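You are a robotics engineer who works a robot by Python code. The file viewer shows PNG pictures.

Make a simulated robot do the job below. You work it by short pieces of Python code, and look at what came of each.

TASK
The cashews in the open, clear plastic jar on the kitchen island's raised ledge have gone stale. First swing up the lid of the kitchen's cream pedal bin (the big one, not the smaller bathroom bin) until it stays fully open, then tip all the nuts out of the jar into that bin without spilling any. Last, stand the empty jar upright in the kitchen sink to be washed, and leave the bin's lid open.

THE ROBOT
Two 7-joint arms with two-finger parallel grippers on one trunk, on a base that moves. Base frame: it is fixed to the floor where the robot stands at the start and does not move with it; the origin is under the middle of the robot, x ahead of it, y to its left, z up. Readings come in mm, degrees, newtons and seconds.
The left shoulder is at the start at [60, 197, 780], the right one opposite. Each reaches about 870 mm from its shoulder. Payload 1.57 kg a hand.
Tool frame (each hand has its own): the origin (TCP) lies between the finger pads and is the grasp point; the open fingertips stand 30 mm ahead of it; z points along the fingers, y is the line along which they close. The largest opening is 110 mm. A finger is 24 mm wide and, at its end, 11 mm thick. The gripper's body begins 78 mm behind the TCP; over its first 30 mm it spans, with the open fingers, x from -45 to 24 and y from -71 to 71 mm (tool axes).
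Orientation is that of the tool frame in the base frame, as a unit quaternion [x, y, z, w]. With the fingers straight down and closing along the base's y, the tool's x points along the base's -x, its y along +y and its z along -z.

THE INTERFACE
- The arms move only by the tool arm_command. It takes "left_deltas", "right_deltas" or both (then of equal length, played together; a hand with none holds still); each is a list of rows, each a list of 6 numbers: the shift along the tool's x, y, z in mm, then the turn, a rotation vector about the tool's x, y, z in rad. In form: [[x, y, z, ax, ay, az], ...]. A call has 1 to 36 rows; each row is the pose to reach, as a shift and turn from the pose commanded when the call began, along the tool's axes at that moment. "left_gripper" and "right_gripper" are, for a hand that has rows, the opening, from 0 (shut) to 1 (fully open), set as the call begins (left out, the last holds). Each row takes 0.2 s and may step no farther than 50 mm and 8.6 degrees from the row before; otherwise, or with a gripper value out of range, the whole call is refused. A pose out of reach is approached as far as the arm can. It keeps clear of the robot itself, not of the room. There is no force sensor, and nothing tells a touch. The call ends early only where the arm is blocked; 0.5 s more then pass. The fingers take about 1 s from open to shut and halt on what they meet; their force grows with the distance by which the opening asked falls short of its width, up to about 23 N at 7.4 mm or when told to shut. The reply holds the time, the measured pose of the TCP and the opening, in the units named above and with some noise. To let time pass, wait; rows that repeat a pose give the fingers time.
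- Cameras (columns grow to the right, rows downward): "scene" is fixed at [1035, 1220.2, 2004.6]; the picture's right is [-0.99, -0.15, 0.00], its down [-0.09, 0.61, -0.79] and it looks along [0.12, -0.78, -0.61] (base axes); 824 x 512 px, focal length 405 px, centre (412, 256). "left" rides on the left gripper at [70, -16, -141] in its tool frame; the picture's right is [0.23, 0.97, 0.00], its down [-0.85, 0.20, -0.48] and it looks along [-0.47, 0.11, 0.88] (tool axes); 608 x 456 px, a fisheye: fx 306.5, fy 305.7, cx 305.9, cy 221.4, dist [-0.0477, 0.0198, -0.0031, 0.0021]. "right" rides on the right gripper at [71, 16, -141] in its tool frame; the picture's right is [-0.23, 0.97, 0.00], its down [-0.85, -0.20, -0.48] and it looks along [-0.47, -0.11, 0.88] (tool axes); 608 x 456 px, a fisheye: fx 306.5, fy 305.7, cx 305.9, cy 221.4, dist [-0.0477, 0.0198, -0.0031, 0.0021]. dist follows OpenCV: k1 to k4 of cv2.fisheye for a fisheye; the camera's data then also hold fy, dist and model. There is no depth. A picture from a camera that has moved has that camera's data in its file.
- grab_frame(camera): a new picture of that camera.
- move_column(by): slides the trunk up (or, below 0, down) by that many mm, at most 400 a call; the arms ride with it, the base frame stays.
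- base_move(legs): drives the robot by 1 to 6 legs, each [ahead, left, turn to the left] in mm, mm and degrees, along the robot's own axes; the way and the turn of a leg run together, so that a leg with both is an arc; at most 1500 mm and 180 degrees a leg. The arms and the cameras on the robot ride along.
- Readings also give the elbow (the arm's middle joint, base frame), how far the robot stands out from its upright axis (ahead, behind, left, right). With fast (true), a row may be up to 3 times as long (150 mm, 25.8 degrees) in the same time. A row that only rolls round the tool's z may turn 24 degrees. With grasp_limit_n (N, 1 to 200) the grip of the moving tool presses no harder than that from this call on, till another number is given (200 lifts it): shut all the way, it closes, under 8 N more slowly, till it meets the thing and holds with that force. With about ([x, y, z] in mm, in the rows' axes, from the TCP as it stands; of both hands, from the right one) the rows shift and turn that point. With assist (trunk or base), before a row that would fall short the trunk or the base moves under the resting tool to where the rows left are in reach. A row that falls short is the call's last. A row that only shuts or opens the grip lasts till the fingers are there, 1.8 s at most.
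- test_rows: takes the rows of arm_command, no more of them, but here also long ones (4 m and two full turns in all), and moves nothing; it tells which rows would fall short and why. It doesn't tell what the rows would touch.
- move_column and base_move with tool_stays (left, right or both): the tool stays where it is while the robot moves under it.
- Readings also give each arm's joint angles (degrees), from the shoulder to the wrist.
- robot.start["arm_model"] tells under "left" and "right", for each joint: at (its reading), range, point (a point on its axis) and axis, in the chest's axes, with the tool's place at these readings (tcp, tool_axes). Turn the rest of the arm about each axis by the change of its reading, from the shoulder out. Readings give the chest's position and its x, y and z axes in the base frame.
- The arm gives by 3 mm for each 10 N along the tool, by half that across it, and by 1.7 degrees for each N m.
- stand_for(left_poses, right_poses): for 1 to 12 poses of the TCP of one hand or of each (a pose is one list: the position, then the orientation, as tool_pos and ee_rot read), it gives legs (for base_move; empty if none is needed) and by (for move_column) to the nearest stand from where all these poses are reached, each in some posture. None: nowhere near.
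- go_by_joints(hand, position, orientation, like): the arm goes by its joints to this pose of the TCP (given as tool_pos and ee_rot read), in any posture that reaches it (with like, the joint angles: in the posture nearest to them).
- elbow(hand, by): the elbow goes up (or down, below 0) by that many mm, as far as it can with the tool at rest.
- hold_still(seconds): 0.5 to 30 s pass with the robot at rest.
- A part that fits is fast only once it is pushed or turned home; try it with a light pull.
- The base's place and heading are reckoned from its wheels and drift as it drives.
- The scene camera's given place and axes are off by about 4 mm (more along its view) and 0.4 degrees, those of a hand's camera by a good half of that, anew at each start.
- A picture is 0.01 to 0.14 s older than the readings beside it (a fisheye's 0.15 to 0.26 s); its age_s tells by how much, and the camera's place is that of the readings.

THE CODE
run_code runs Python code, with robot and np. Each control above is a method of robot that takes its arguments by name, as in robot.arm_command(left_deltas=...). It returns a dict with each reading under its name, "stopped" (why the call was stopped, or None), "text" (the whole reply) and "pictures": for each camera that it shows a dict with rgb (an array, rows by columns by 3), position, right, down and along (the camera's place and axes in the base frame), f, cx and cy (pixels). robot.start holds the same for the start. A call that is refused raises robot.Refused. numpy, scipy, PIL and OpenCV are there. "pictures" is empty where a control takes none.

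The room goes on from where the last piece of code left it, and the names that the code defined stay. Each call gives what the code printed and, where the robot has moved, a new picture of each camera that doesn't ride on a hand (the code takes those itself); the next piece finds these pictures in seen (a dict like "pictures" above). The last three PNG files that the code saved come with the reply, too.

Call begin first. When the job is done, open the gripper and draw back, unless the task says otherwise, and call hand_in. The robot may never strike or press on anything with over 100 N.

Request:
begin()

```text
The code runs in /workdir/runs/start0.
t: 0.0
left_tool_pos: [456.7, 225.9, 772.2]
left_ee_rot: [0.001, 1.0, 0.0, -0.001]
left_gripper_width: 110.0
left_joint angles: [3.5, 10.4, -0.7, 97.5, 0.1, 72.0, -4.2]
left_elbow: [149.2, 200.5, 1079.1]
right_tool_pos: [417.5, -170.4, 849.3]
right_ee_rot: [-0.001, 1.0, 0.0, -0.002]
right_gripper_width: 110.1
right_joint angles: [-4.2, 1.7, 0.1, 94.1, 0.0, 84.2, 4.3]
right_elbow: [104.7, -195.2, 1086.4]
trunk travel left (down, up): [-275.0, 715.0]
robot x, y, heading: [3.2, -1.2, 0.1]
stands out: [502.0, 316.0, 297.0, 308.0]
chest position: [0.8, -0.7, 779.8]
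chest axes: [[1.0, 0.0, -0.0017], [0.0, 1.0, -0.0002], [0.0017, 0.0002, 1.0]]
at 0 s; pictures: scene
```

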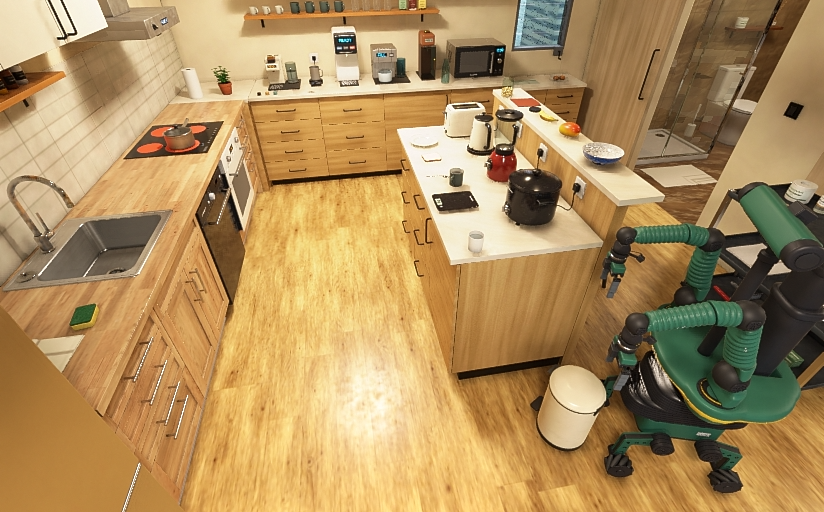

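```python
import numpy as np, cv2, json
from PIL import Image
print(robot.start.keys())
print(robot.start['arm_model'])
print(robot.start['text'])
print([m for m in dir(robot) if not m.startswith('_')])
for c in ['left','right','scene']:
    r=robot.grab_frame(camera=c)
    p=r['pictures'][c]
    print({k:v for k,v in p.items() if k!='rgb'})
    im=Image.fromarray(p['rgb'])
    if c=='scene': im=im.resize((1648,1024),Image.LANCZOS)
    im.save(f'{c}.png')
```

```text
dict_keys(['stopped', 'text', 't', 'left_tool_pos', 'left_ee_rot', 'left_gripper_width', 'left_joint angles', 'left_elbow', 'right_tool_pos', 'right_ee_rot', 'right_gripper_width', 'right_joint angles', 'right_elbow', 'trunk travel left (down, up)', 'robot x, y, heading', 'stands out', 'chest position', 'chest axes', 'pictures', 'arm_model'])
{'left': {'at': [3.47, 10.37, -0.7, 97.54, 0.13, 72.04, -4.2], 'range': [[-129.0, 129.0], [-18.0, 155.0], [-147.0, 147.0], [2.0, 147.0], [-164.0, 164.0], [-115.0, 115.0], [-172.0, 172.0]], 'point': [[58.8, 197.1, -98.9], [58.7, 197.1, 1.1], [75.2, 198.1, 92.8], [148.8, 203.0, 300.4], [253.6, 210.6, 303.9], [453.4, 225.2, 239.6], [453.5, 225.2, 169.6]], 'axis': [[-0.0017, -0.0002, 1.0], [-0.0606, 0.9982, 0.0], [-0.178, -0.0108, -0.984], [-0.0725, 0.9974, 0.0022], [-0.9495, -0.0697, 0.3059], [-0.0732, 0.9973, 0.0], [-0.0025, -0.0002, 1.0]], 'slides': [False, False, False, False, False, False, False], 'tcp': [454.0, 225.3, -3.4], 'tool_axes': [[-1.0, 0.0, -0.0025], [0.0, 1.0, 0.0002], [0.0025, 0.0002, -1.0]]}, 'right': {'at': [-4.2, 1.67, 0.13, 94.1, -0.03, 84.18, 4.33], 'range': [[-129.0, 129.0], [-18.0, 155.0], [-147.0, 147.0], [2.0, 147.0], [-164.0, 164.0], [-115.0, 115.0], [-172.0, 172.0]], 'point': [[58.8, -197.3, -99.0], [58.7, -197.3, 1.0], [61.2, -197.1, 94.2], [102.5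, -194.0, 310.6], [204.3, -186.3, 336.1], [413.0, -170.5, 315.3], [413.2, -170.5, 245.3]], 'axis': [[0.0017, 0.0002, -1.0], [-0.0732, 0.9973, 0.0], [0.0274, 0.002, 0.9996], [-0.0754, 0.9972, 0.0001], [0.9923, 0.0751, -0.0988], [-0.0755, 0.9971, -0.0004], [0.0025, -0.0002, -1.0]], 'slides': [False, False, False, False, False, False, False], 'tcp': [413.6, -170.6, 72.3], 'tool_axes': [[-1.0, 0.0, -0.0025], [0.0, 1.0, -0.0002], [0.0025, -0.0002, -1.0]]}}
t: 0.0
left_tool_pos: [456.7, 225.9, 772.2]
left_ee_rot: [0.001, 1.0, 0.0, -0.001]
left_gripper_width: 110.0
left_joint angles: [3.5, 10.4, -0.7, 97.5, 0.1, 72.0, -4.2]
left_elbow: [149.2, 200.5, 1079.1]
right_tool_pos: [417.5, -170.4, 849.3]
right_ee_rot: [-0.001, 1.0, 0.0, -0.002]
right_gripper_width: 110.1
right_joint angles: [-4.2, 1.7, 0.1, 94.1, 0.0, 84.2, 4.3]
right_elbow: [104.7, -195.2, 1086.4]
trunk travel left (down, up): [-275.0, 715.0]
robot x, y, heading: [3.2, -1.2, 0.1]
stands out: [502.0, 316.0, 297.0, 308.0]
chest position: [0.8, -0.7, 779.8]
chest axes: [[1.0, 0.0, -0.0017], [0.0, 1.0, -0.0002], [0.0017, 0.0002, 1.0]]
['Refused', 'start']
{'position': array([386.2, 209.4, 913.3]), 'right': array([-2.258e-01,  9.742e-01, -8.000e-04]), 'down': array([0.8565, 0.1989, 0.4761]), 'along': array([ 0.464 ,  0.1068, -0.8794]), 'f': 306.5, 'cx': 305.9, 'cy': 221.4, 'fy': 305.7, 'dist': array([-0.0477,  0.0198, -0.0031,  0.0021]), 'model': 'fisheye', 'age_s': 0.204}
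{'position': array([ 346.7, -153.5,  989.3]), 'right': array([2.277e-01, 9.738e-01, 2.000e-04]), 'down': array([ 0.855 , -0.2   ,  0.4786]), 'along': array([ 0.4661, -0.1088, -0.8781]), 'f': 306.5, 'cx': 305.9, 'cy': 221.4, 'fy': 305.7, 'dist': array([-0.0477,  0.0198, -0.0031,  0.0021]), 'model': 'fisheye', 'age_s': 0.226}
{'position': array([1035. , 1220.2, 2004.6]), 'right': array([-0.9883, -0.1528,  0.    ]), 'down': array([-0.0938,  0.6067, -0.7893]), 'along': array([ 0.1206, -0.7801, -0.614 ]), 'f': 404.7, 'cx': 412.0, 'cy': 256.0, 'age_s': 0.116}
at 0 s; pictures: left.png, right.png, scene.png
```

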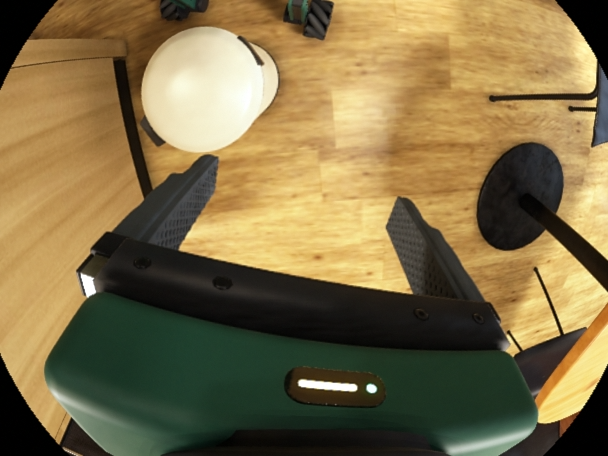

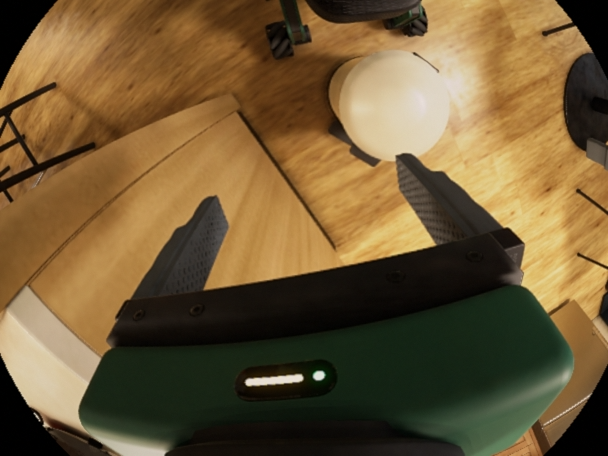

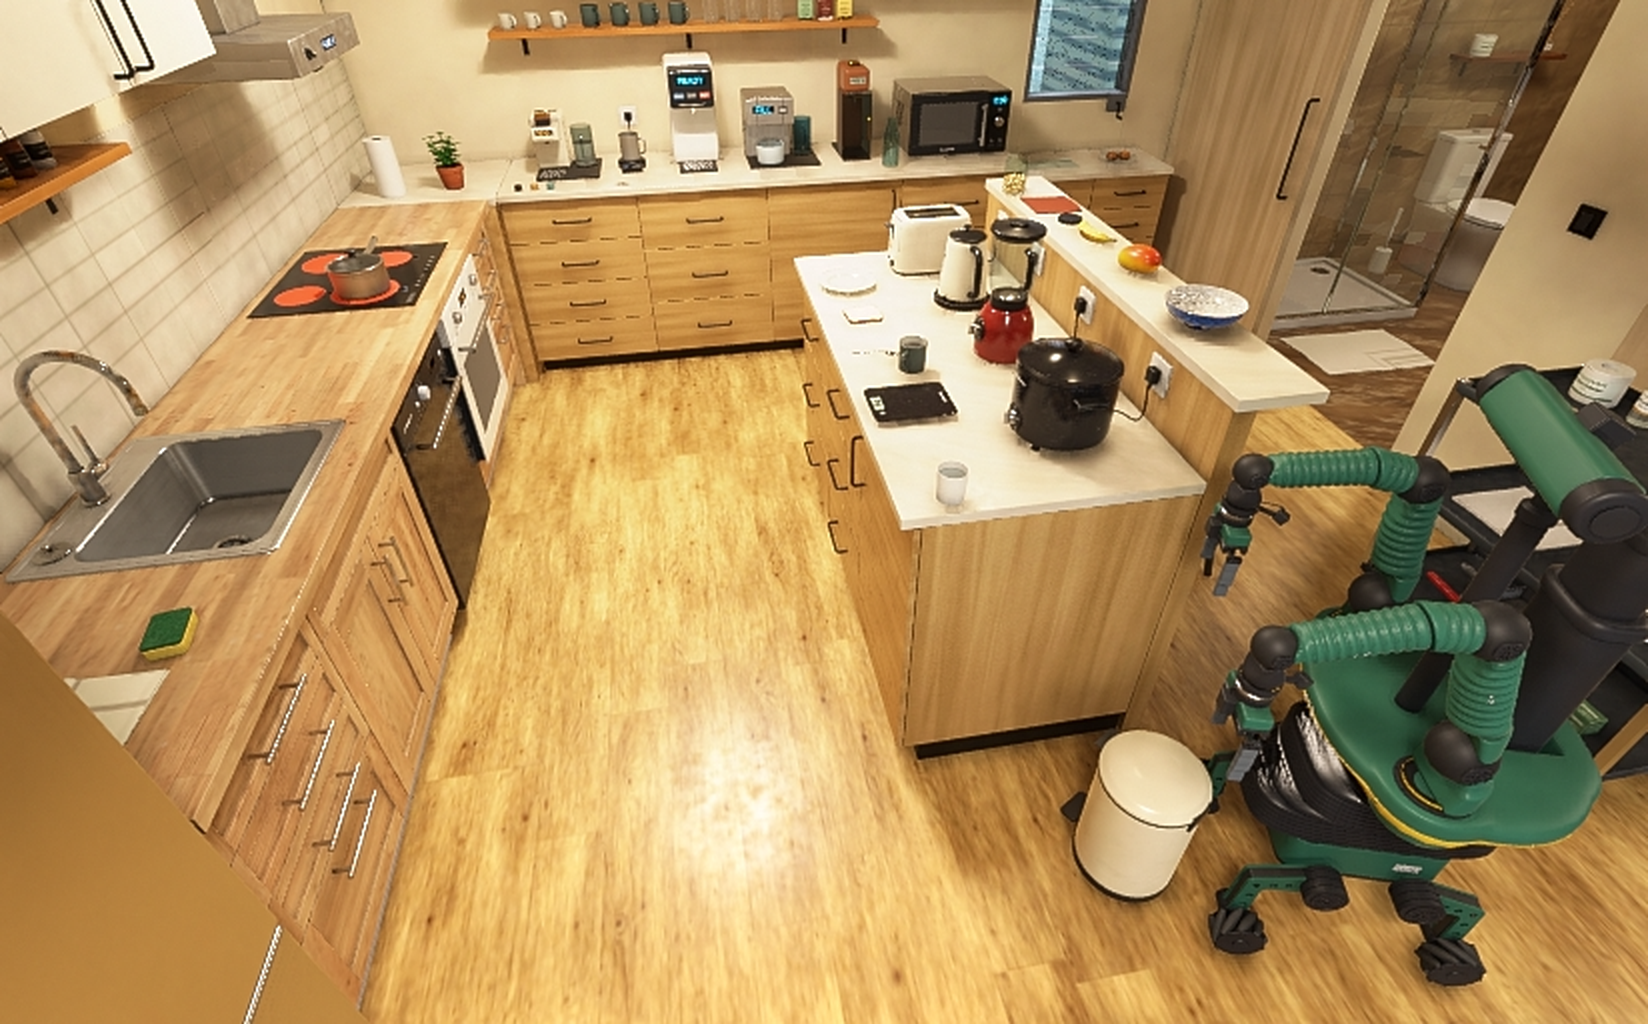

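```python
from scipy.spatial.transform import Rotation as Rot
import pickle
np.set_printoptions(precision=3,suppress=True)
def ray(p,u,v):
    if p.get('model')=='fisheye':
        K=np.array([[p['f'],0,p['cx']],[0,p['fy'],p['cy']],[0,0,1.]])
        xd=(u-p['cx'])/p['f']; yd=(v-p['cy'])/p['fy']; rd=np.hypot(xd,yd); k=p['dist']; th=rd
        for _ in range(20):
            th=rd/(1+k[0]*th**2+k[1]*th**4+k[2]*th**6+k[3]*th**8)
        s=np.sin(th)/max(rd,1e-9)
        d=np.array([xd*s,yd*s,np.cos(th)])
    else:
        d=np.array([(u-p['cx'])/p['f'],(v-p['cy'])/p['f'],1.])
    w=d[0]*np.array(p['right'])+d[1]*np.array(p['down'])+d[2]*np.array(p['along'])
    return np.array(p['position'],float),w/np.linalg.norm(w)
def proj(p,X):
    X=np.atleast_2d(np.array(X,float))-p['position']
    x=X@p['right'];y=X@p['down'];z=X@p['along']
    if p.get('model')=='fisheye':
        r=np.hypot(x,y); th=np.arctan2(r,z); k=p['dist']
        td=th*(1+k[0]*th**2+k[1]*th**4+k[2]*th**6+k[3]*th**8)
        o=np.c_[p['cx']+p['f']*td*x/r,p['cy']+p['fy']*td*y/r]
    else:
        o=np.c_[p['cx']+p['f']*x/z,p['cy']+p['f']*y/z]
    return o[0] if len(o)==1 else o
def onz(p,u,v,z):
    o,d=ray(p,u,v); return o+d*(z-o[2])/d[2]
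def tri(*obs):
    A=np.zeros((3,3));b=np.zeros(3);rs=[]
    for p,u,v in obs:
        o,d=ray(p,u,v);M=np.eye(3)-np.outer(d,d);A+=M;b+=M@o;rs.append((o,M))
    X=np.linalg.solve(A,b)
    return X,[round(float(np.linalg.norm(M@(X-o))),1) for o,M in rs]
def grab(c,name=None,scale=1):
    p=robot.grab_frame(camera=c)['pictures'][c]
    if name:
        im=Image.fromarray(p['rgb'])
        if scale!=1: im=im.resize((int(im.width*scale),int(im.height*scale)),Image.LANCZOS)
        im.save(name)
    return p
def crop(p,box,scale,name,grid=20,pts=None):
    from PIL import ImageDraw
    im=Image.fromarray(p['rgb']).crop(box)
    im=im.resize((int(im.width*scale),int(im.height*scale)),Image.BICUBIC)
    d=ImageDraw.Draw(im)
    if grid:
        for u in range((box[0]//grid+1)*grid,box[2],grid):
            x=(u-box[0]+.5)*scale; d.line([(x,0),(x,8)],fill=(0,255,255)); d.text((x+2,8),str(u),fill=(0,255,255))
        for v in range((box[1]//grid+1)*grid,box[3],grid):
            y=(v-box[1]+.5)*scale; d.line([(0,y),(8,y)],fill=(0,255,255)); d.text((10,y-4),str(v),fill=(0,255,255))
    if pts is not None:
        for u,v in np.atleast_2d(proj(p,pts)):
            x=(u-box[0]+.5)*scale;y=(v-box[1]+.5)*scale
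            d.ellipse([x-1.5,y-1.5,x+1.5,y+1.5],fill=(255,0,255))
    im.save(name)
S0=grab('scene');L0=grab('left');R0=grab('right')
crop(S0,(510,340,640,470),7,'a.png')
crop(L0,(120,10,300,170),5,'b.png')
crop(S0,(470,50,600,150),8,'c.png')
```

```text
at 0 s; pictures: a.png, b.png, c.png
```

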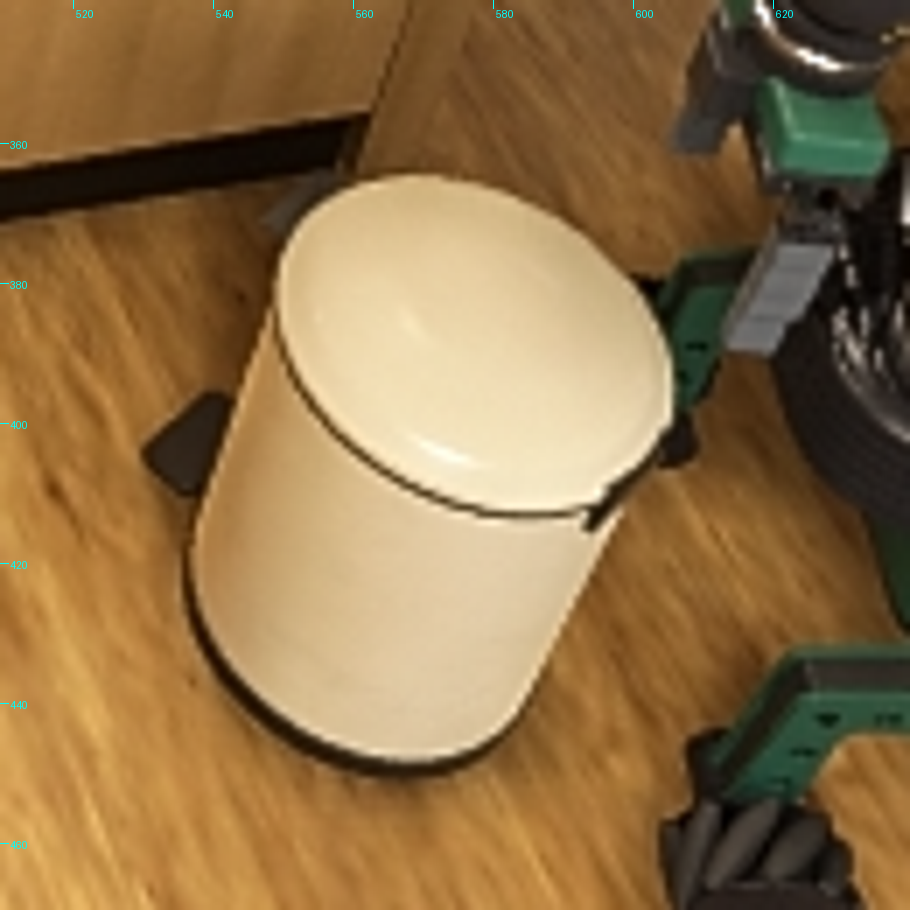

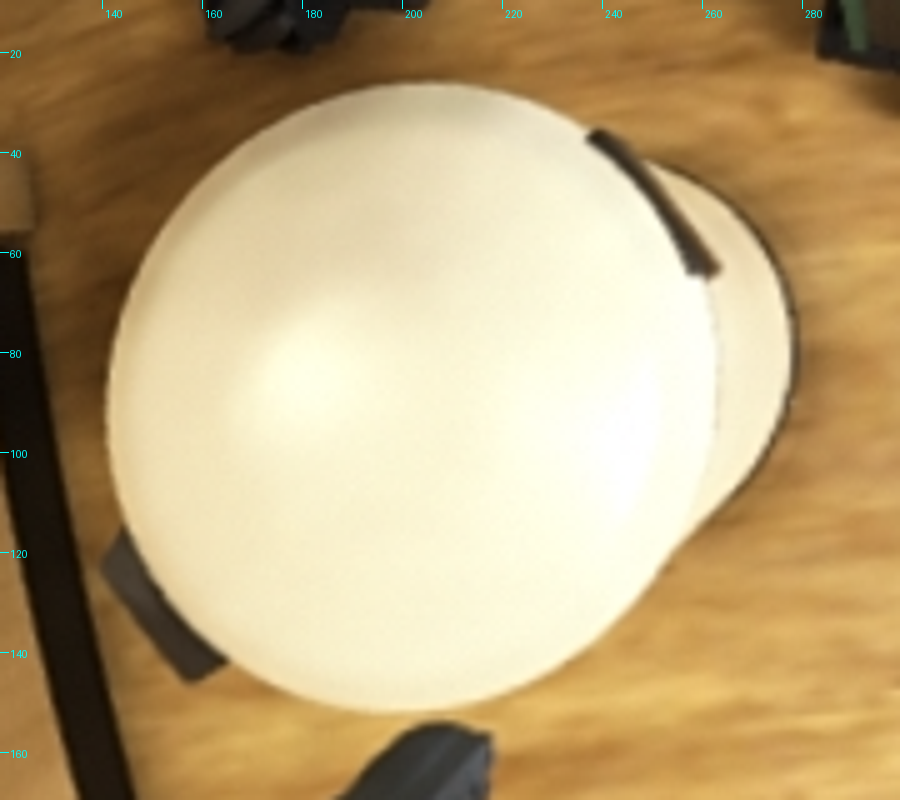

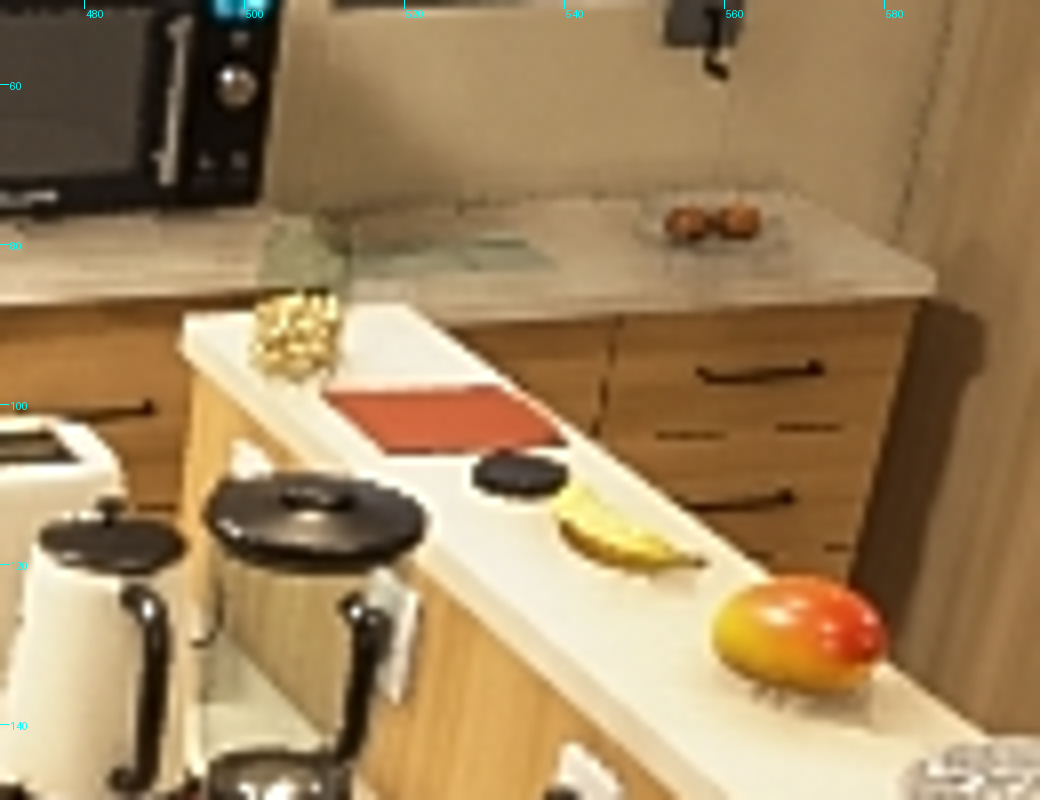

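```python
crop(R0,(310,35,470,185),6,'a.png')
print('hinge A',tri((S0,593.5,414.5),(L0,261,63.5)))
print('hinge B',tri((S0,604.5,402),(L0,239,36)))
print('floor corner island', onz(S0,458,379,0), onz(S0,560,365,0))
for n,(u,v) in dict(c1=(450,261),c2=(603,243),c3=(397,129)).items(): print(n,onz(S0,u,v,900))
for z in (1050,1100,1150,1200):
  print(z,[onz(S0,u,v,z) for u,v in [(618,202),(665,196),(492.5,89),(520,88),(506,95)]])
print('sink',[onz(S0,u,v,900) for u,v in [(3,290),(138,276),(172,210),(65,220)]])
print('bin base',[onz(S0,u,v,0) for u,v in [(536,420),(565,450),(583,441),(545,440)]], 'pedal',onz(S0,533,403,30))
```

```text
hinge A (array([389.168, 125.58 , 349.065]), [1.8, 1.8])
hinge B (array([346.287,  84.638, 393.008]), [1.7, 1.7])
floor corner island [ 987.477 -219.057    0.   ] [ 389.696 -410.895    0.   ]
c1 [1082.182 -173.411  900.   ]
c2 [ 391.695 -415.561  900.   ]
c3 [ 1597.892 -1689.233   900.   ]
1050 [array([ 340.751, -541.625, 1050.   ]), array([ 106.612, -634.472, 1050.   ]), array([  911.562, -2292.484,  1050.   ]), array([  687.611, -2356.022,  1050.   ]), array([  807.048, -2143.062,  1050.   ])]
1100 [array([ 377.114, -449.344, 1100.   ]), array([ 155.239, -537.328, 1100.   ]), array([  918.028, -2108.497,  1100.   ]), array([  705.807, -2168.707,  1100.   ]), array([  818.987, -1966.901,  1100.   ])]
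1150 [array([ 413.478, -357.063, 1150.   ]), array([ 203.866, -440.184, 1150.   ]), array([  924.493, -1924.51 ,  1150.   ]), array([  724.002, -1981.392,  1150.   ]), array([  830.927, -1790.74 ,  1150.   ])]
1200 [array([ 449.841, -264.782, 1200.   ]), array([ 252.493, -343.04 , 1200.   ]), array([  930.959, -1740.523,  1200.   ]), array([  742.198, -1794.076,  1200.   ]), array([  842.867, -1614.58 ,  1200.   ])]
sink [array([2839.741,  287.068,  900.   ]), array([2363.023,  126.328,  900.   ]), array([2546.375, -377.745,  900.   ]), array([3018.24 , -207.919,  900.   ])]
bin base [array([562.265, -27.095,   0.   ]), array([433.035, 115.176,   0.   ]), array([336.092,  53.558,  -0.   ]), array([526.381,  77.693,   0.   ])] pedal [ 576.898 -107.044   30.   ]
at 0 s; pictures: a.png
```

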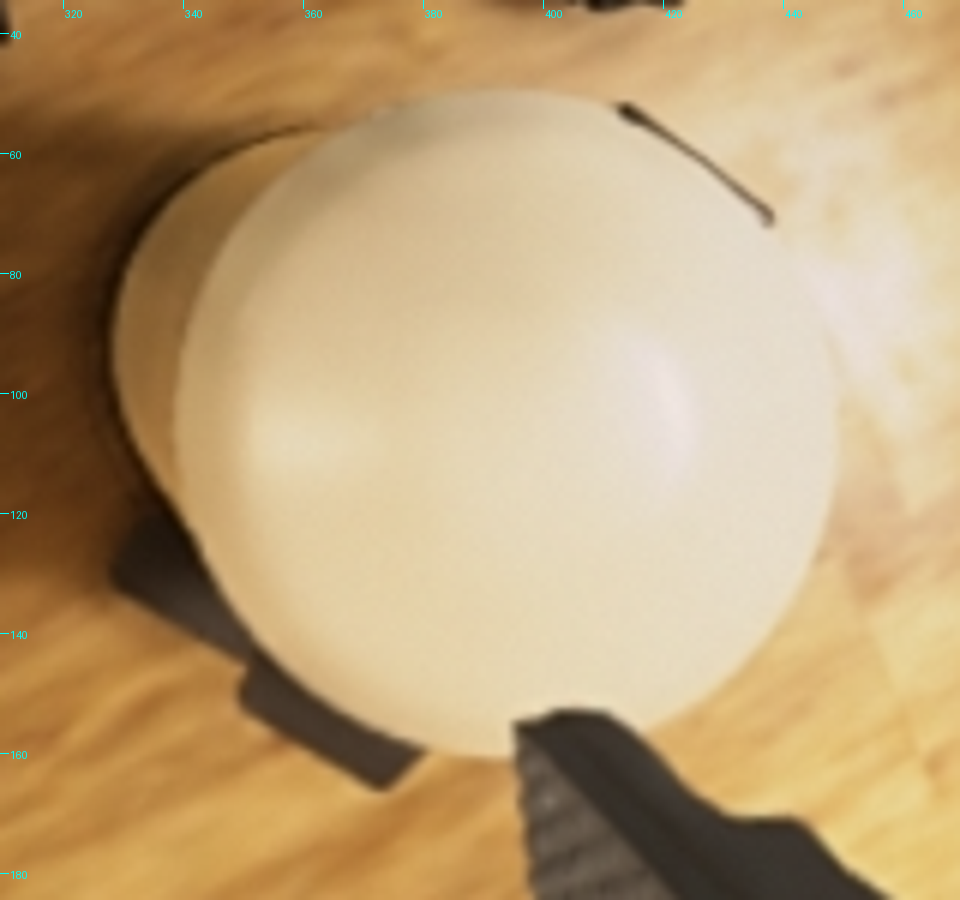

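```python
print('tab1',tri((L0,140,123.5),(R0,349,151)))
print('tab2',tri((L0,157.5,145.5),(R0,373,166)))
print('tab1',tri((L0,140,123.5),(R0,349,151),(S0,556,363.5)))
print('tab2',tri((L0,157.5,145.5),(R0,373,166),(S0,546.5,371)))
print('hA',tri((L0,263,63),(R0,438,70.5),(S0,593.5,414.5)))
print('hB',tri((L0,239,35.5),(R0,413.5,52),(S0,604.5,402)))
from scipy.optimize import least_squares
obs=[(L0,[(140.5,95),(205,25.5),(200,151.5),(262.5,85),(160,46),(240,136),(150,128)]),
     (R0,[(338.5,103),(395,49.5),(448.5,103),(390,160),(360,62),(435,142),(350,138)]),
     (S0,[(549,380),(570,364.5),(605.5,395),(585,413),(560,403),(590,371),(570,409.5)])]
def res(q):
    return [np.hypot(*(onz(p,u,v,q[2])[:2]-q[:2]))-q[3] for p,uv in obs for u,v in uv]
s=least_squares(res,[450,10,380,120]);print(s.x,s.fun)
```

```text
tab1 (array([ 536.205, -102.671,  354.978]), [0.2, 0.2])
tab2 (array([579.133, -56.232, 355.804]), [1.6, 1.6])
tab1 (array([ 530.716, -101.691,  375.878]), [9.4, 2.7, 7.4])
tab2 (array([576.292, -57.431, 368.111]), [7.0, 0.7, 6.5])
hA (array([388.939, 128.461, 351.902]), [3.4, 0.1, 3.4])
hB (array([341.841,  74.296, 373.177]), [6.3, 3.6, 4.2])
[451.572  16.078 374.224 122.853] [-8.112 -1.152 -1.632  4.799 -8.473  3.73  -3.131  1.215 -4.    -5.375
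 -1.238 -4.261 -4.114  1.41   1.069 10.501  2.425  1.421  1.369 11.517
  2.03 ]
at 0 s; pictures: none, as the robot has not moved
```

```python
def res2(q):
    return [np.hypot(*(onz(p,u,v,q[2])[:2]-q[:2]))-q[3] for p,uv in obs[:2] for u,v in uv]
s=least_squares(res2,[450,10,380,120]);print(s.x,s.fun)
ST=dict(robot.start)
def upd(r,verbose=True):
    global ST
    for k,v in r.items():
        if k!='pictures': ST[k]=v
    if r.get('stopped'): print('STOPPED:',r['stopped'])
    return r
def pose(h): return np.array(ST[h+'_tool_pos'],float),Rot.from_quat(ST[h+'_ee_rot'])
def show():
    for k in ['t','left_tool_pos','left_ee_rot','left_gripper_width','left_joint angles','left_elbow','right_tool_pos','right_ee_rot','right_gripper_width','right_joint angles','right_elbow','trunk travel left (down, up)','robot x, y, heading','stands out','chest position']:
        print(k,np.array(ST[k]))
def Rzy(z,y):
    z=np.array(z,float);z/=np.linalg.norm(z);y=np.array(y,float);y-=z*(y@z);y/=np.linalg.norm(y)
    return Rot.from_matrix(np.c_[np.cross(y,z),y,z])
def Rzx(z,x):
    z=np.array(z,float);z/=np.linalg.norm(z);x=np.array(x,float);x-=z*(x@z);x/=np.linalg.norm(x)
    return Rot.from_matrix(np.c_[x,np.cross(z,x),z])
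def interp(P0,R0_,P1,R1,step=40,ang=7,ease=False):
    rv=(R0_.inv()*R1).as_rotvec()
    n=int(max(1,np.ceil(np.linalg.norm(P1-P0)/step),np.ceil(np.degrees(np.linalg.norm(rv))/ang)))
    if ease:
        n=int(np.ceil(n*1.57))+1; ts=[(1-np.cos(np.pi*i/n))/2 for i in range(1,n+1)]
    else: ts=[i/n for i in range(1,n+1)]
    return [(P0+(P1-P0)*t,R0_*Rot.from_rotvec(rv*t)) for t in ts]
def torows(P0,R0_,path):
    return [list(map(float,np.r_[R0_.inv().apply(P-P0),(R0_.inv()*R).as_rotvec()])) for P,R in path]
def play(h,path,grip=None,**kw):
    P0,Rr=pose(h)
    for i in range(0,len(path),36):
        ch=path[i:i+36]
        a={h+'_deltas':torows(P0,Rr,ch)}
        if grip is not None: a[h+'_gripper']=grip
        r=upd(robot.arm_command(**a,**kw))
        P,R=pose(h)
        e=np.linalg.norm(P-ch[-1][0]);ea=np.degrees((R.inv()*ch[-1][1]).magnitude())
        if r.get('stopped') or e>6 or ea>3:
            print('short',e,ea,r['text'][:400]);break
        P0,Rr=ch[-1]
    print(h,'at',P,'err',round(e,1),round(ea,1),'w',ST[h+'_gripper_width'],'J',ST[h+'_joint angles'])
    return r
def move(h,P=None,R=None,grip=None,step=40,ang=7,ease=False,**kw):
    P0,Rr=pose(h)
    P=P0 if P is None else np.array(P,float);R=Rr if R is None else R
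    return play(h,interp(P0,Rr,P,R,step,ang,ease),grip,**kw)
def test(h,path):
    P0,Rr=pose(h)
    r=robot.test_rows(**{h+'_deltas':torows(P0,Rr,path)});print(r['text']);return r
def base(legs,**kw):
    r=upd(robot.base_move(legs=legs,**kw));print('base',ST['robot x, y, heading'],'out',ST['stands out']);return r
def column(by,**kw):
    r=upd(robot.move_column(by=by,**kw));print('chest',ST['chest position'],ST['trunk travel left (down, up)']);return r
def topmap(pics,z,xr,yr,res,name,marks=(),maxang=62):
    # picture: x to the right, y up
    xs=np.arange(xr[0],xr[1],res);ys=np.arange(yr[1],yr[0],-res)
    X,Y=np.meshgrid(xs,ys);P=np.c_[X.ravel(),Y.ravel(),np.full(X.size,z)]
    out=np.zeros(X.shape+(3,),np.uint8)
    for p in pics:
        uv=proj(p,P).astype(np.float32);D=P-p['position'];c=(D@p['along'])/np.linalg.norm(D,axis=1)
        H,W=p['rgb'].shape[:2]
        ok=((uv[:,0]>=0)&(uv[:,0]<W-1)&(uv[:,1]>=0)&(uv[:,1]<H-1)&(c>np.cos(np.radians(maxang)))).reshape(X.shape)
        w=cv2.remap(p['rgb'],uv[:,0].reshape(X.shape),uv[:,1].reshape(X.shape),cv2.INTER_CUBIC)
        out[ok]=w[ok]
    out=np.ascontiguousarray(out)
    g=500 if res>2 else (100 if res>.4 else 50)
    for x in range(int(np.ceil(xr[0]/g))*g,int(xr[1]),g):
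        u=int((x-xr[0])/res);cv2.line(out,(u,0),(u,out.shape[0]),(0,160,255),1);cv2.putText(out,str(x),(u+2,12),0,.4,(0,255,255))
    for y in range(int(np.ceil(yr[0]/g))*g,int(yr[1]),g):
        v=int((yr[1]-y)/res);cv2.line(out,(0,v),(out.shape[1],v),(0,160,255),1);cv2.putText(out,str(y),(2,v-2),0,.4,(0,255,255))
    for m in marks: cv2.circle(out,(int((m[0]-xr[0])/res),int((yr[1]-m[1])/res)),2,(255,0,255),-1)
    Image.fromarray(out).save(name)
topmap([S0],0,(-2000,3500),(-4000,1500),5,'a.png')
topmap([L0],0,(-1000,2500),(-1500,2000),4,'b.png')
topmap([R0],0,(-1000,2500),(-2500,1000),4,'c.png')
```

```text
[454.67   17.048 360.043 123.614] [-0.141  2.881 -1.896  1.773 -0.794  0.608  2.599  0.583 -0.933 -0.549
 -0.683 -3.194 -0.815  0.559]
at 0 s; pictures: a.png, b.png, c.png
```

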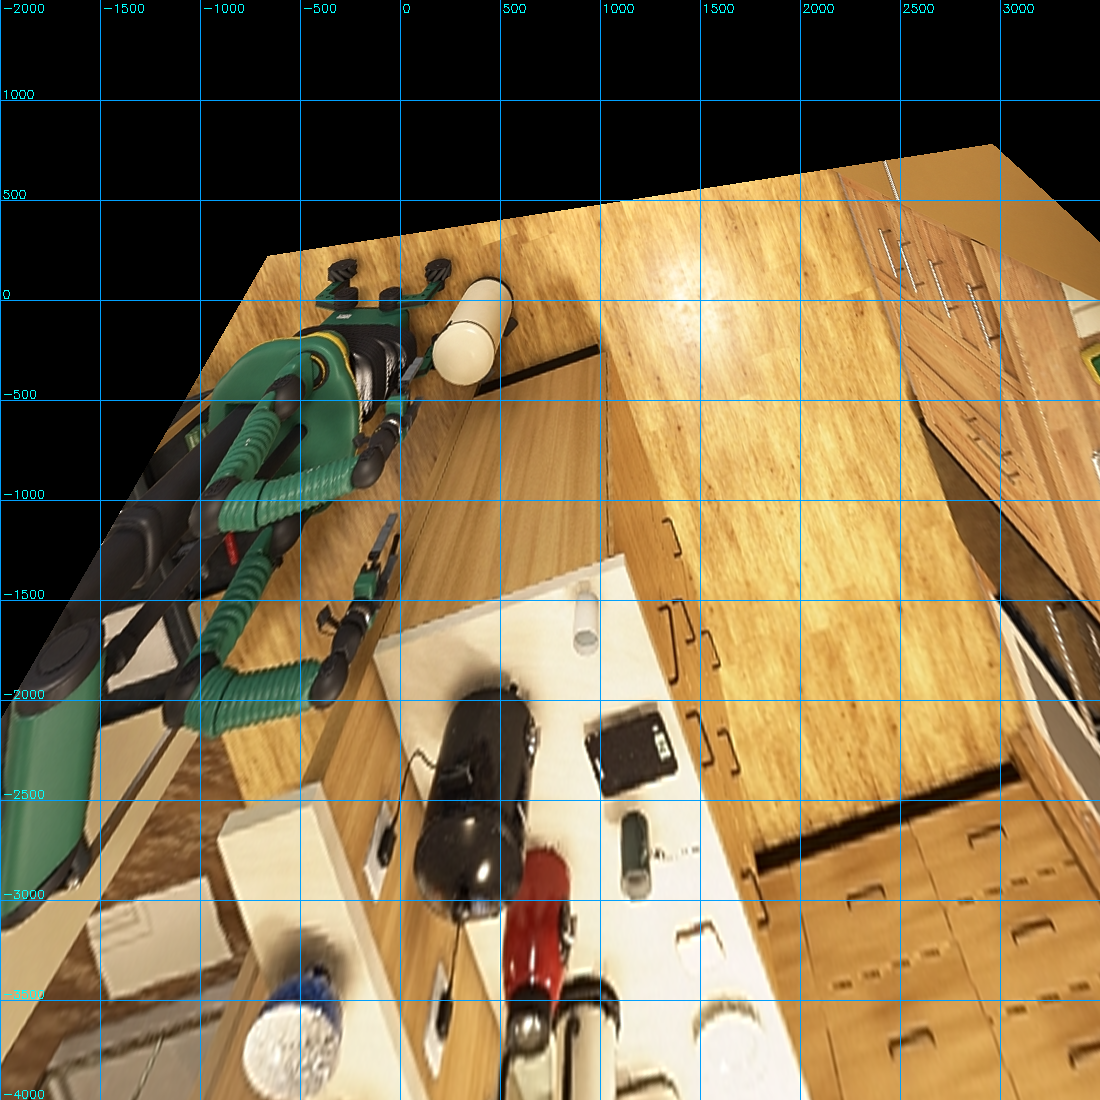

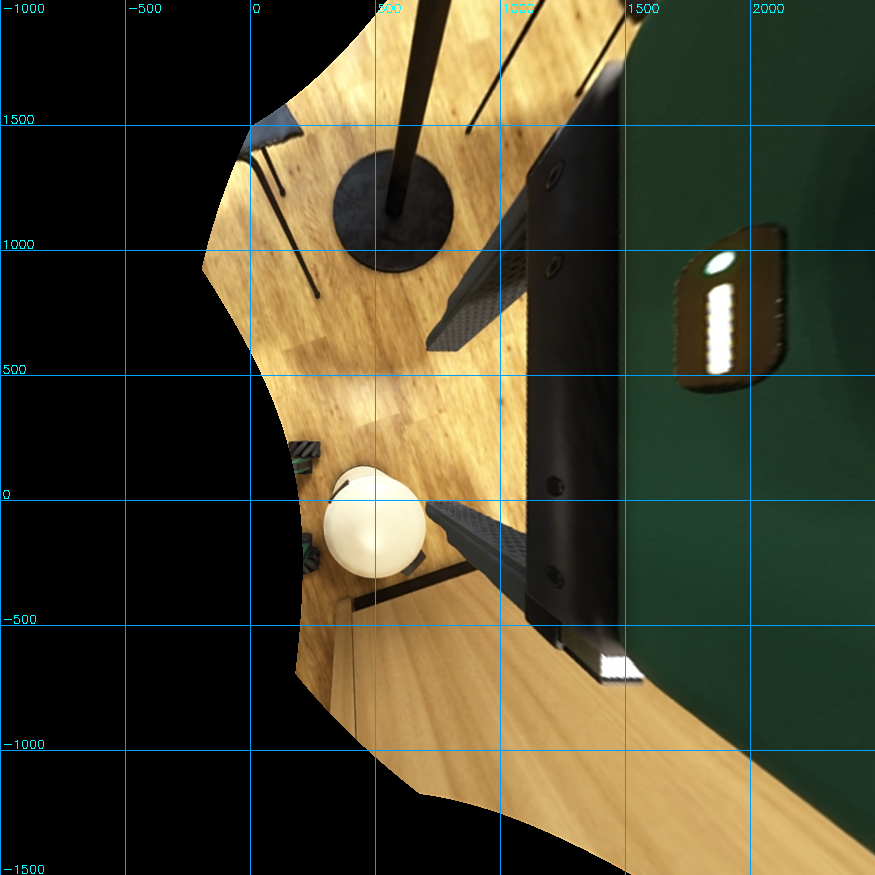

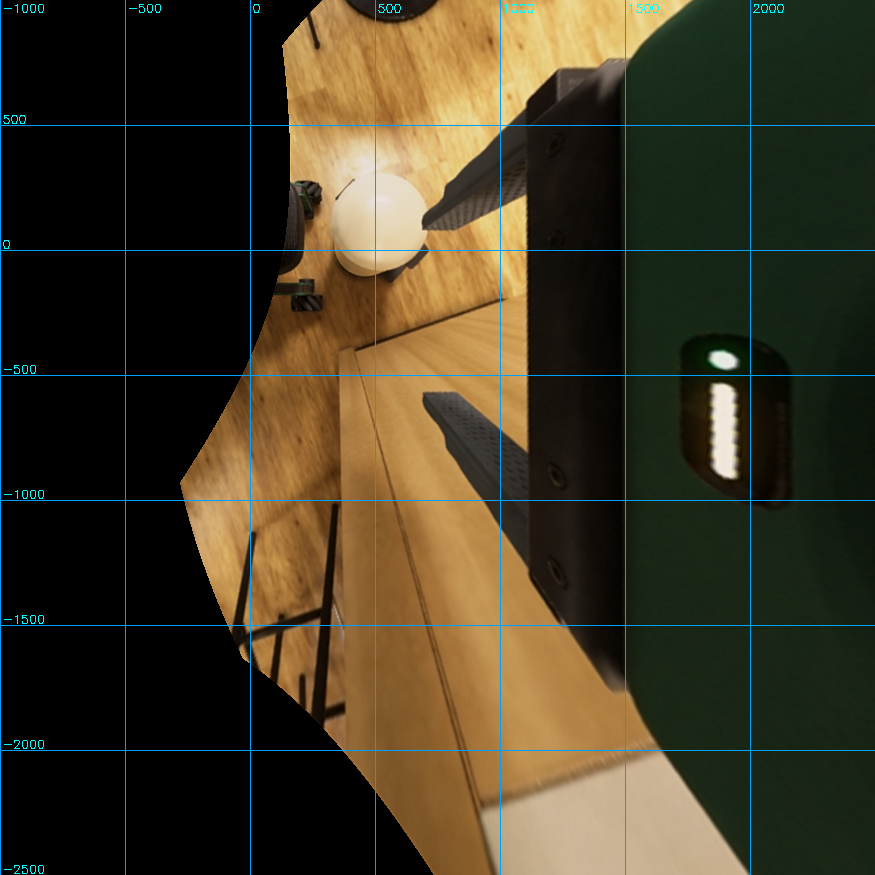

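```python
column(400)
show()
# left: look towards the table
P,R=pose('left')
Rt=Rot.from_euler('x',45,degrees=True)*R
move('left',P+[0,60,60],Rt)
LA=grab('left','a.png',1.5)
P,R=pose('right')
Rt=Rot.from_euler('x',-40,degrees=True)*R
move('right',[300,-220,1400],None)
move('right',[250,-330,1450],Rt)
RA=grab('right','b.png',1.5)
```

```text
chest [1.7, 0.7, 1178.5] [-675.0, 315.0]
t 5.5
left_tool_pos [ 457.   226.  1173.3]
left_ee_rot [ 0.001  1.     0.    -0.001]
left_gripper_width 110.0
left_joint angles [ 3.6 10.4 -0.6 97.5  0.1 72.1 -4.2]
left_elbow [ 152.3  202.5 1476.3]
right_tool_pos [ 415.9 -170.9 1249.2]
right_ee_rot [-0.001  1.     0.    -0.002]
right_gripper_width 110.1
right_joint angles [-7.   1.7 -2.7 94.1  0.1 84.2  4.3]
right_elbow [ 102.4 -192.5 1488.9]
trunk travel left (down, up) [-675.  315.]
robot x, y, heading [ 3.2 -1.2  0.1]
stands out [502. 316. 297. 308.]
chest position [   1.7    0.7 1178.5]
left at [ 456.1  286.  1233.6] err 0.9 0.3 w 110.0 J [-12.1, 12.1, 0.0, 97.5, -44.1, 84.5, 22.4]
right at [ 296.9 -219.6 1402. ] err 3.7 0.0 w 110.1 J [-3.8, -13.0, -6.6, 79.5, -1.6, 113.4, -3.2]
short 35.13018644983257 9.734201510911685 t: 11.6
left_tool_pos: [456.6, 286.1, 1233.6]
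left_ee_rot: [-0.001, 0.924, 0.383, -0.001]
left_gripper_width: 110.0
left_joint angles: [-12.1, 12.3, 0.0, 97.3, -44.1, 84.5, 22.4]
left_elbow: [158.2, 176.8, 1476.8]
right_tool_pos: [266.4, -301.1, 1438.6]
right_ee_rot: [0.001, 0.965, -0.261, -0.004]
right_gripper_width: 110.1
right_joint angles: [-0.2, -17.6, 2.8, 82.5, -32.1, 113.4, -10.5]
right_el
right at [ 266.4 -301.1 1438.6] err 35.1 9.7 w 110.1 J [-0.2, -17.6, 2.8, 82.5, -32.1, 113.4, -10.5]
at 12 s; pictures: scene, a.png, b.png
```

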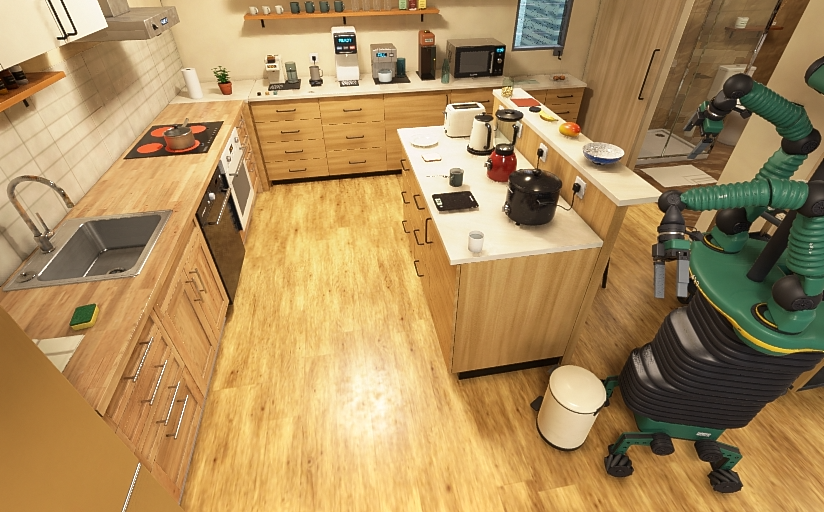

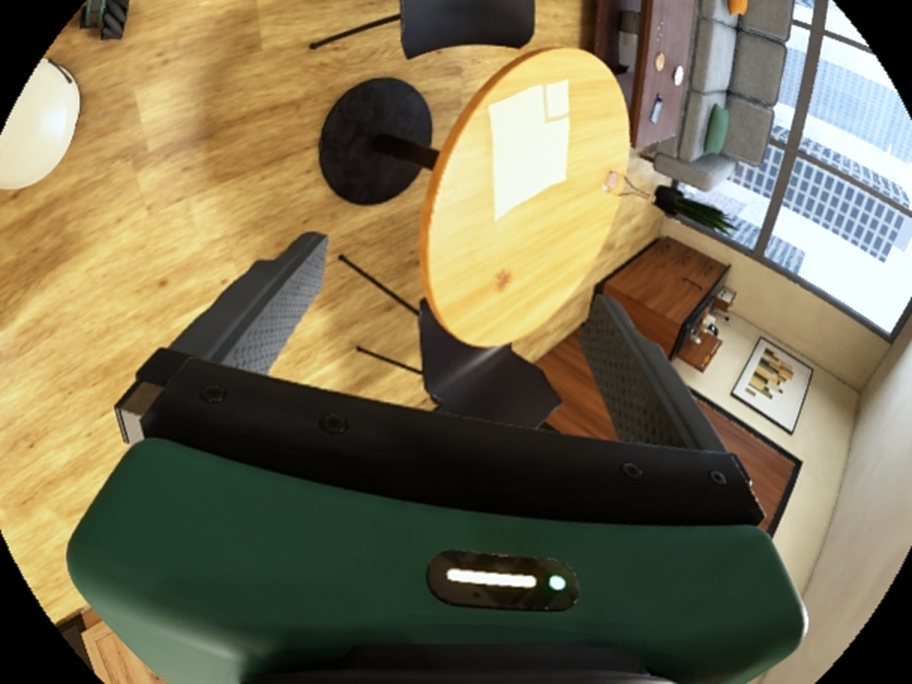

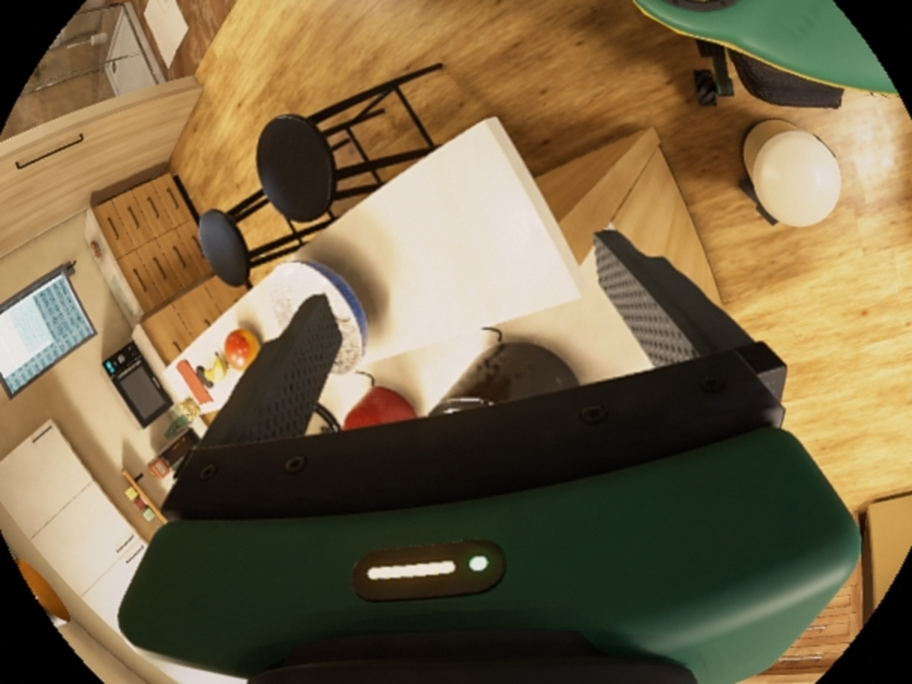

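```python
print('ledge c1',tri((RA,579/1.5,296/1.5),(S0,618,201)))
print('ledge c2',tri((RA,497/1.5,117/1.5),(S0,664,196)))
print('jar',tri((RA,188/1.5,412/1.5),(S0,506.5,91)))
topmap([RA],0,(-1500,2000),(-3800,500),5,'a.png',maxang=70)
topmap([LA],750,(-500,1800),(0,2000),2.5,'b.png',maxang=70)
topmap([LA],0,(-500,2500),(-200,2500),3.5,'c.png',maxang=70)
```

```text
ledge c1 (array([ 407.045, -365.087, 1145.909]), [5.4, 5.4])
ledge c2 (array([ 214.998, -410.954, 1160.756]), [6.9, 6.9])
jar (array([  837.57 , -1700.681,  1197.48 ]), [4.2, 4.2])
at 12 s; pictures: a.png, b.png, c.png
```

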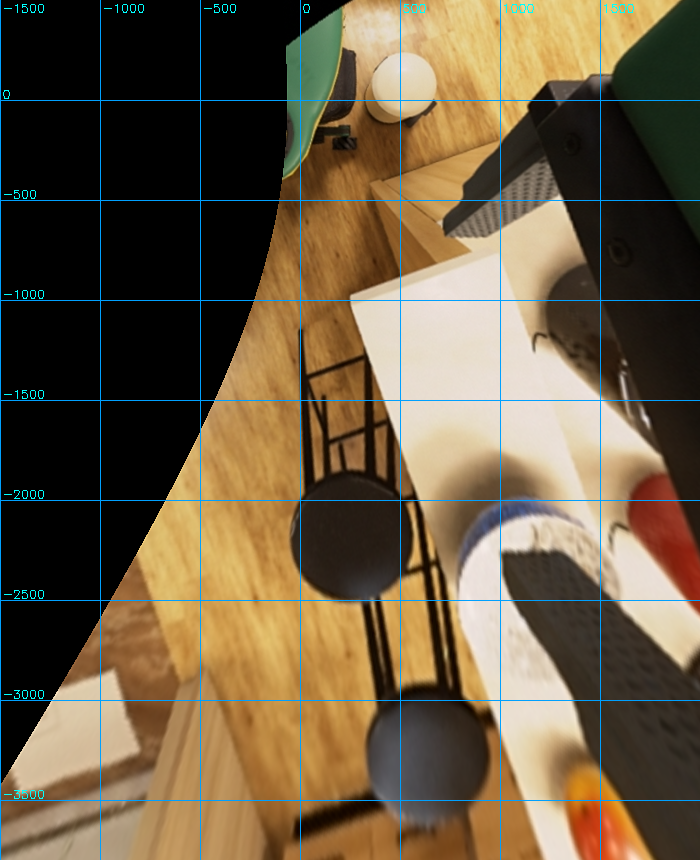

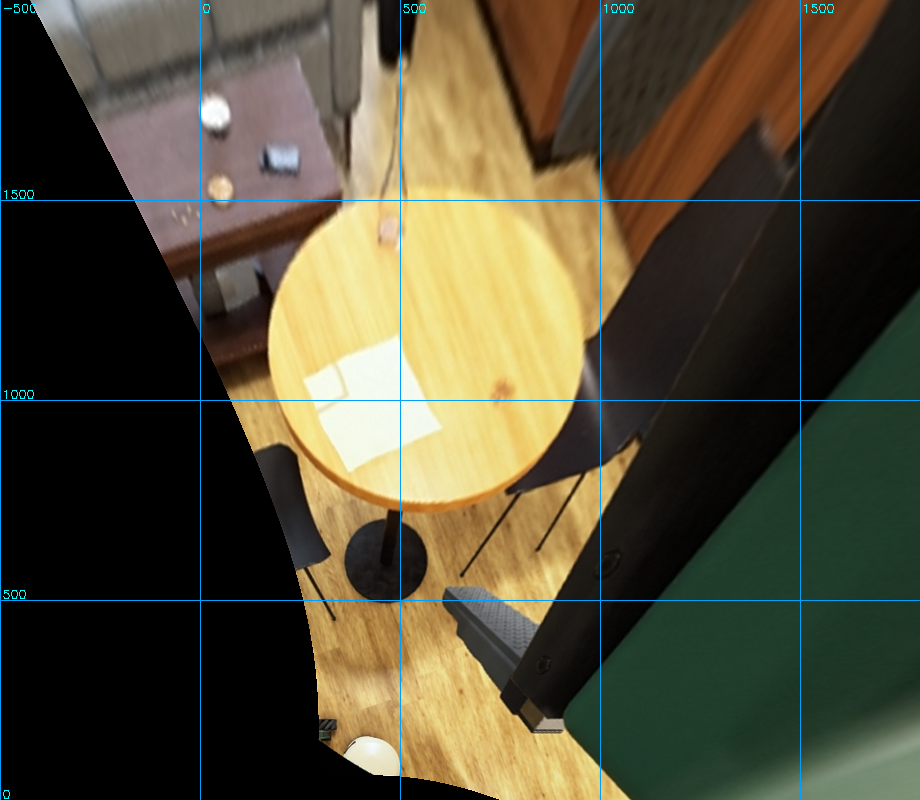

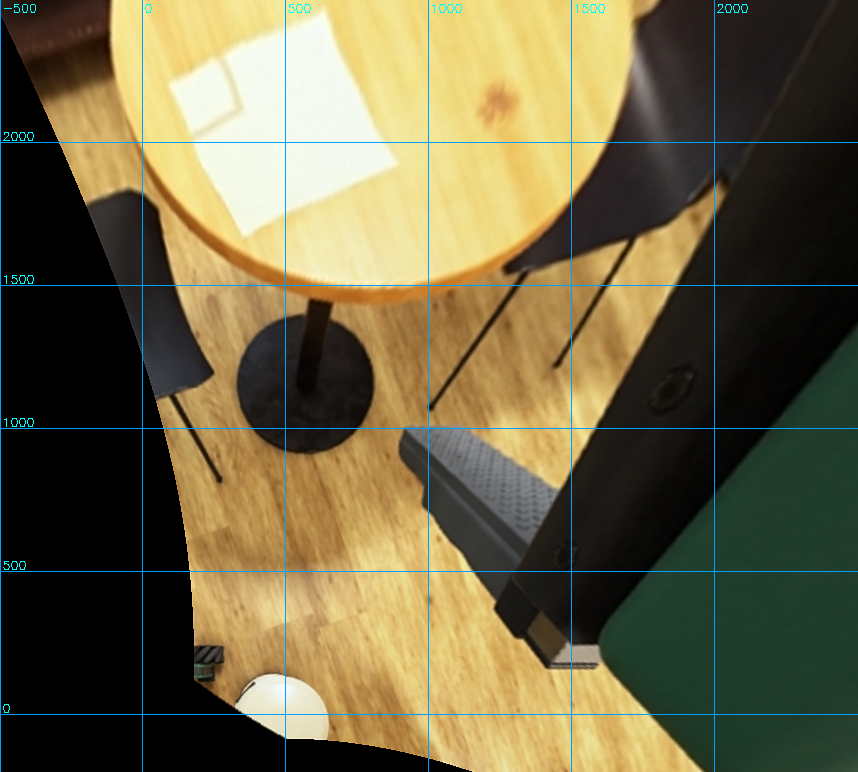

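```python
Rdown=Rot.from_quat([0,1,0,0])
move('right',[400,-170,1330],Rdown)
move('left',[430,170,1200],Rdown)
# tilt the left hand back to see own body
Rt=Rot.from_euler('y',30,degrees=True)*Rdown
print(Rt.apply([0,0,1]))
move('left',[430,120,1150],Rt)
LB=grab('left','a.png',1.5)
S1=grab('scene');crop(S1,(580,200,824,512),3.5,'b.png')
show()
```

```text
right at [ 397.7 -170.4 1328.9] err 2.6 0.3 w 110.1 J [-1.8, -0.2, 2.6, 81.4, 0.2, 98.6, 4.5]
left at [ 428.6  168.8 1200.8] err 2.0 0.2 w 110.0 J [-3.7, 4.6, 0.6, 99.7, -0.1, 75.7, 4.3]
[-0.5    0.    -0.866]
left at [ 431.1  119.5 1148.6] err 1.8 0.2 w 110.0 J [-7.1, 31.2, 3.0, 77.7, 3.4, 100.7, 9.7]
t 17.2
left_tool_pos [ 431.1  119.5 1148.6]
left_ee_rot [ 0.001  0.966  0.001 -0.259]
left_gripper_width 110.0
left_joint angles [ -7.1  31.2   3.   77.7   3.4 100.7   9.7]
left_elbow [ 250.8  172.  1427. ]
right_tool_pos [ 398.8 -171.5 1327.3]
right_ee_rot [0.    1.    0.002 0.001]
right_gripper_width 110.1
right_joint angles [-1.8 -0.3  2.6 81.5  0.2 98.5  4.5]
right_elbow [  92.7 -191.8 1490.6]
trunk travel left (down, up) [-675.  315.]
robot x, y, heading [ 3.2 -1.2  0.1]
stands out [608. 316. 287. 308.]
chest position [   4.5    0.5 1179.8]
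at 17 s; pictures: scene, a.png, b.png
```

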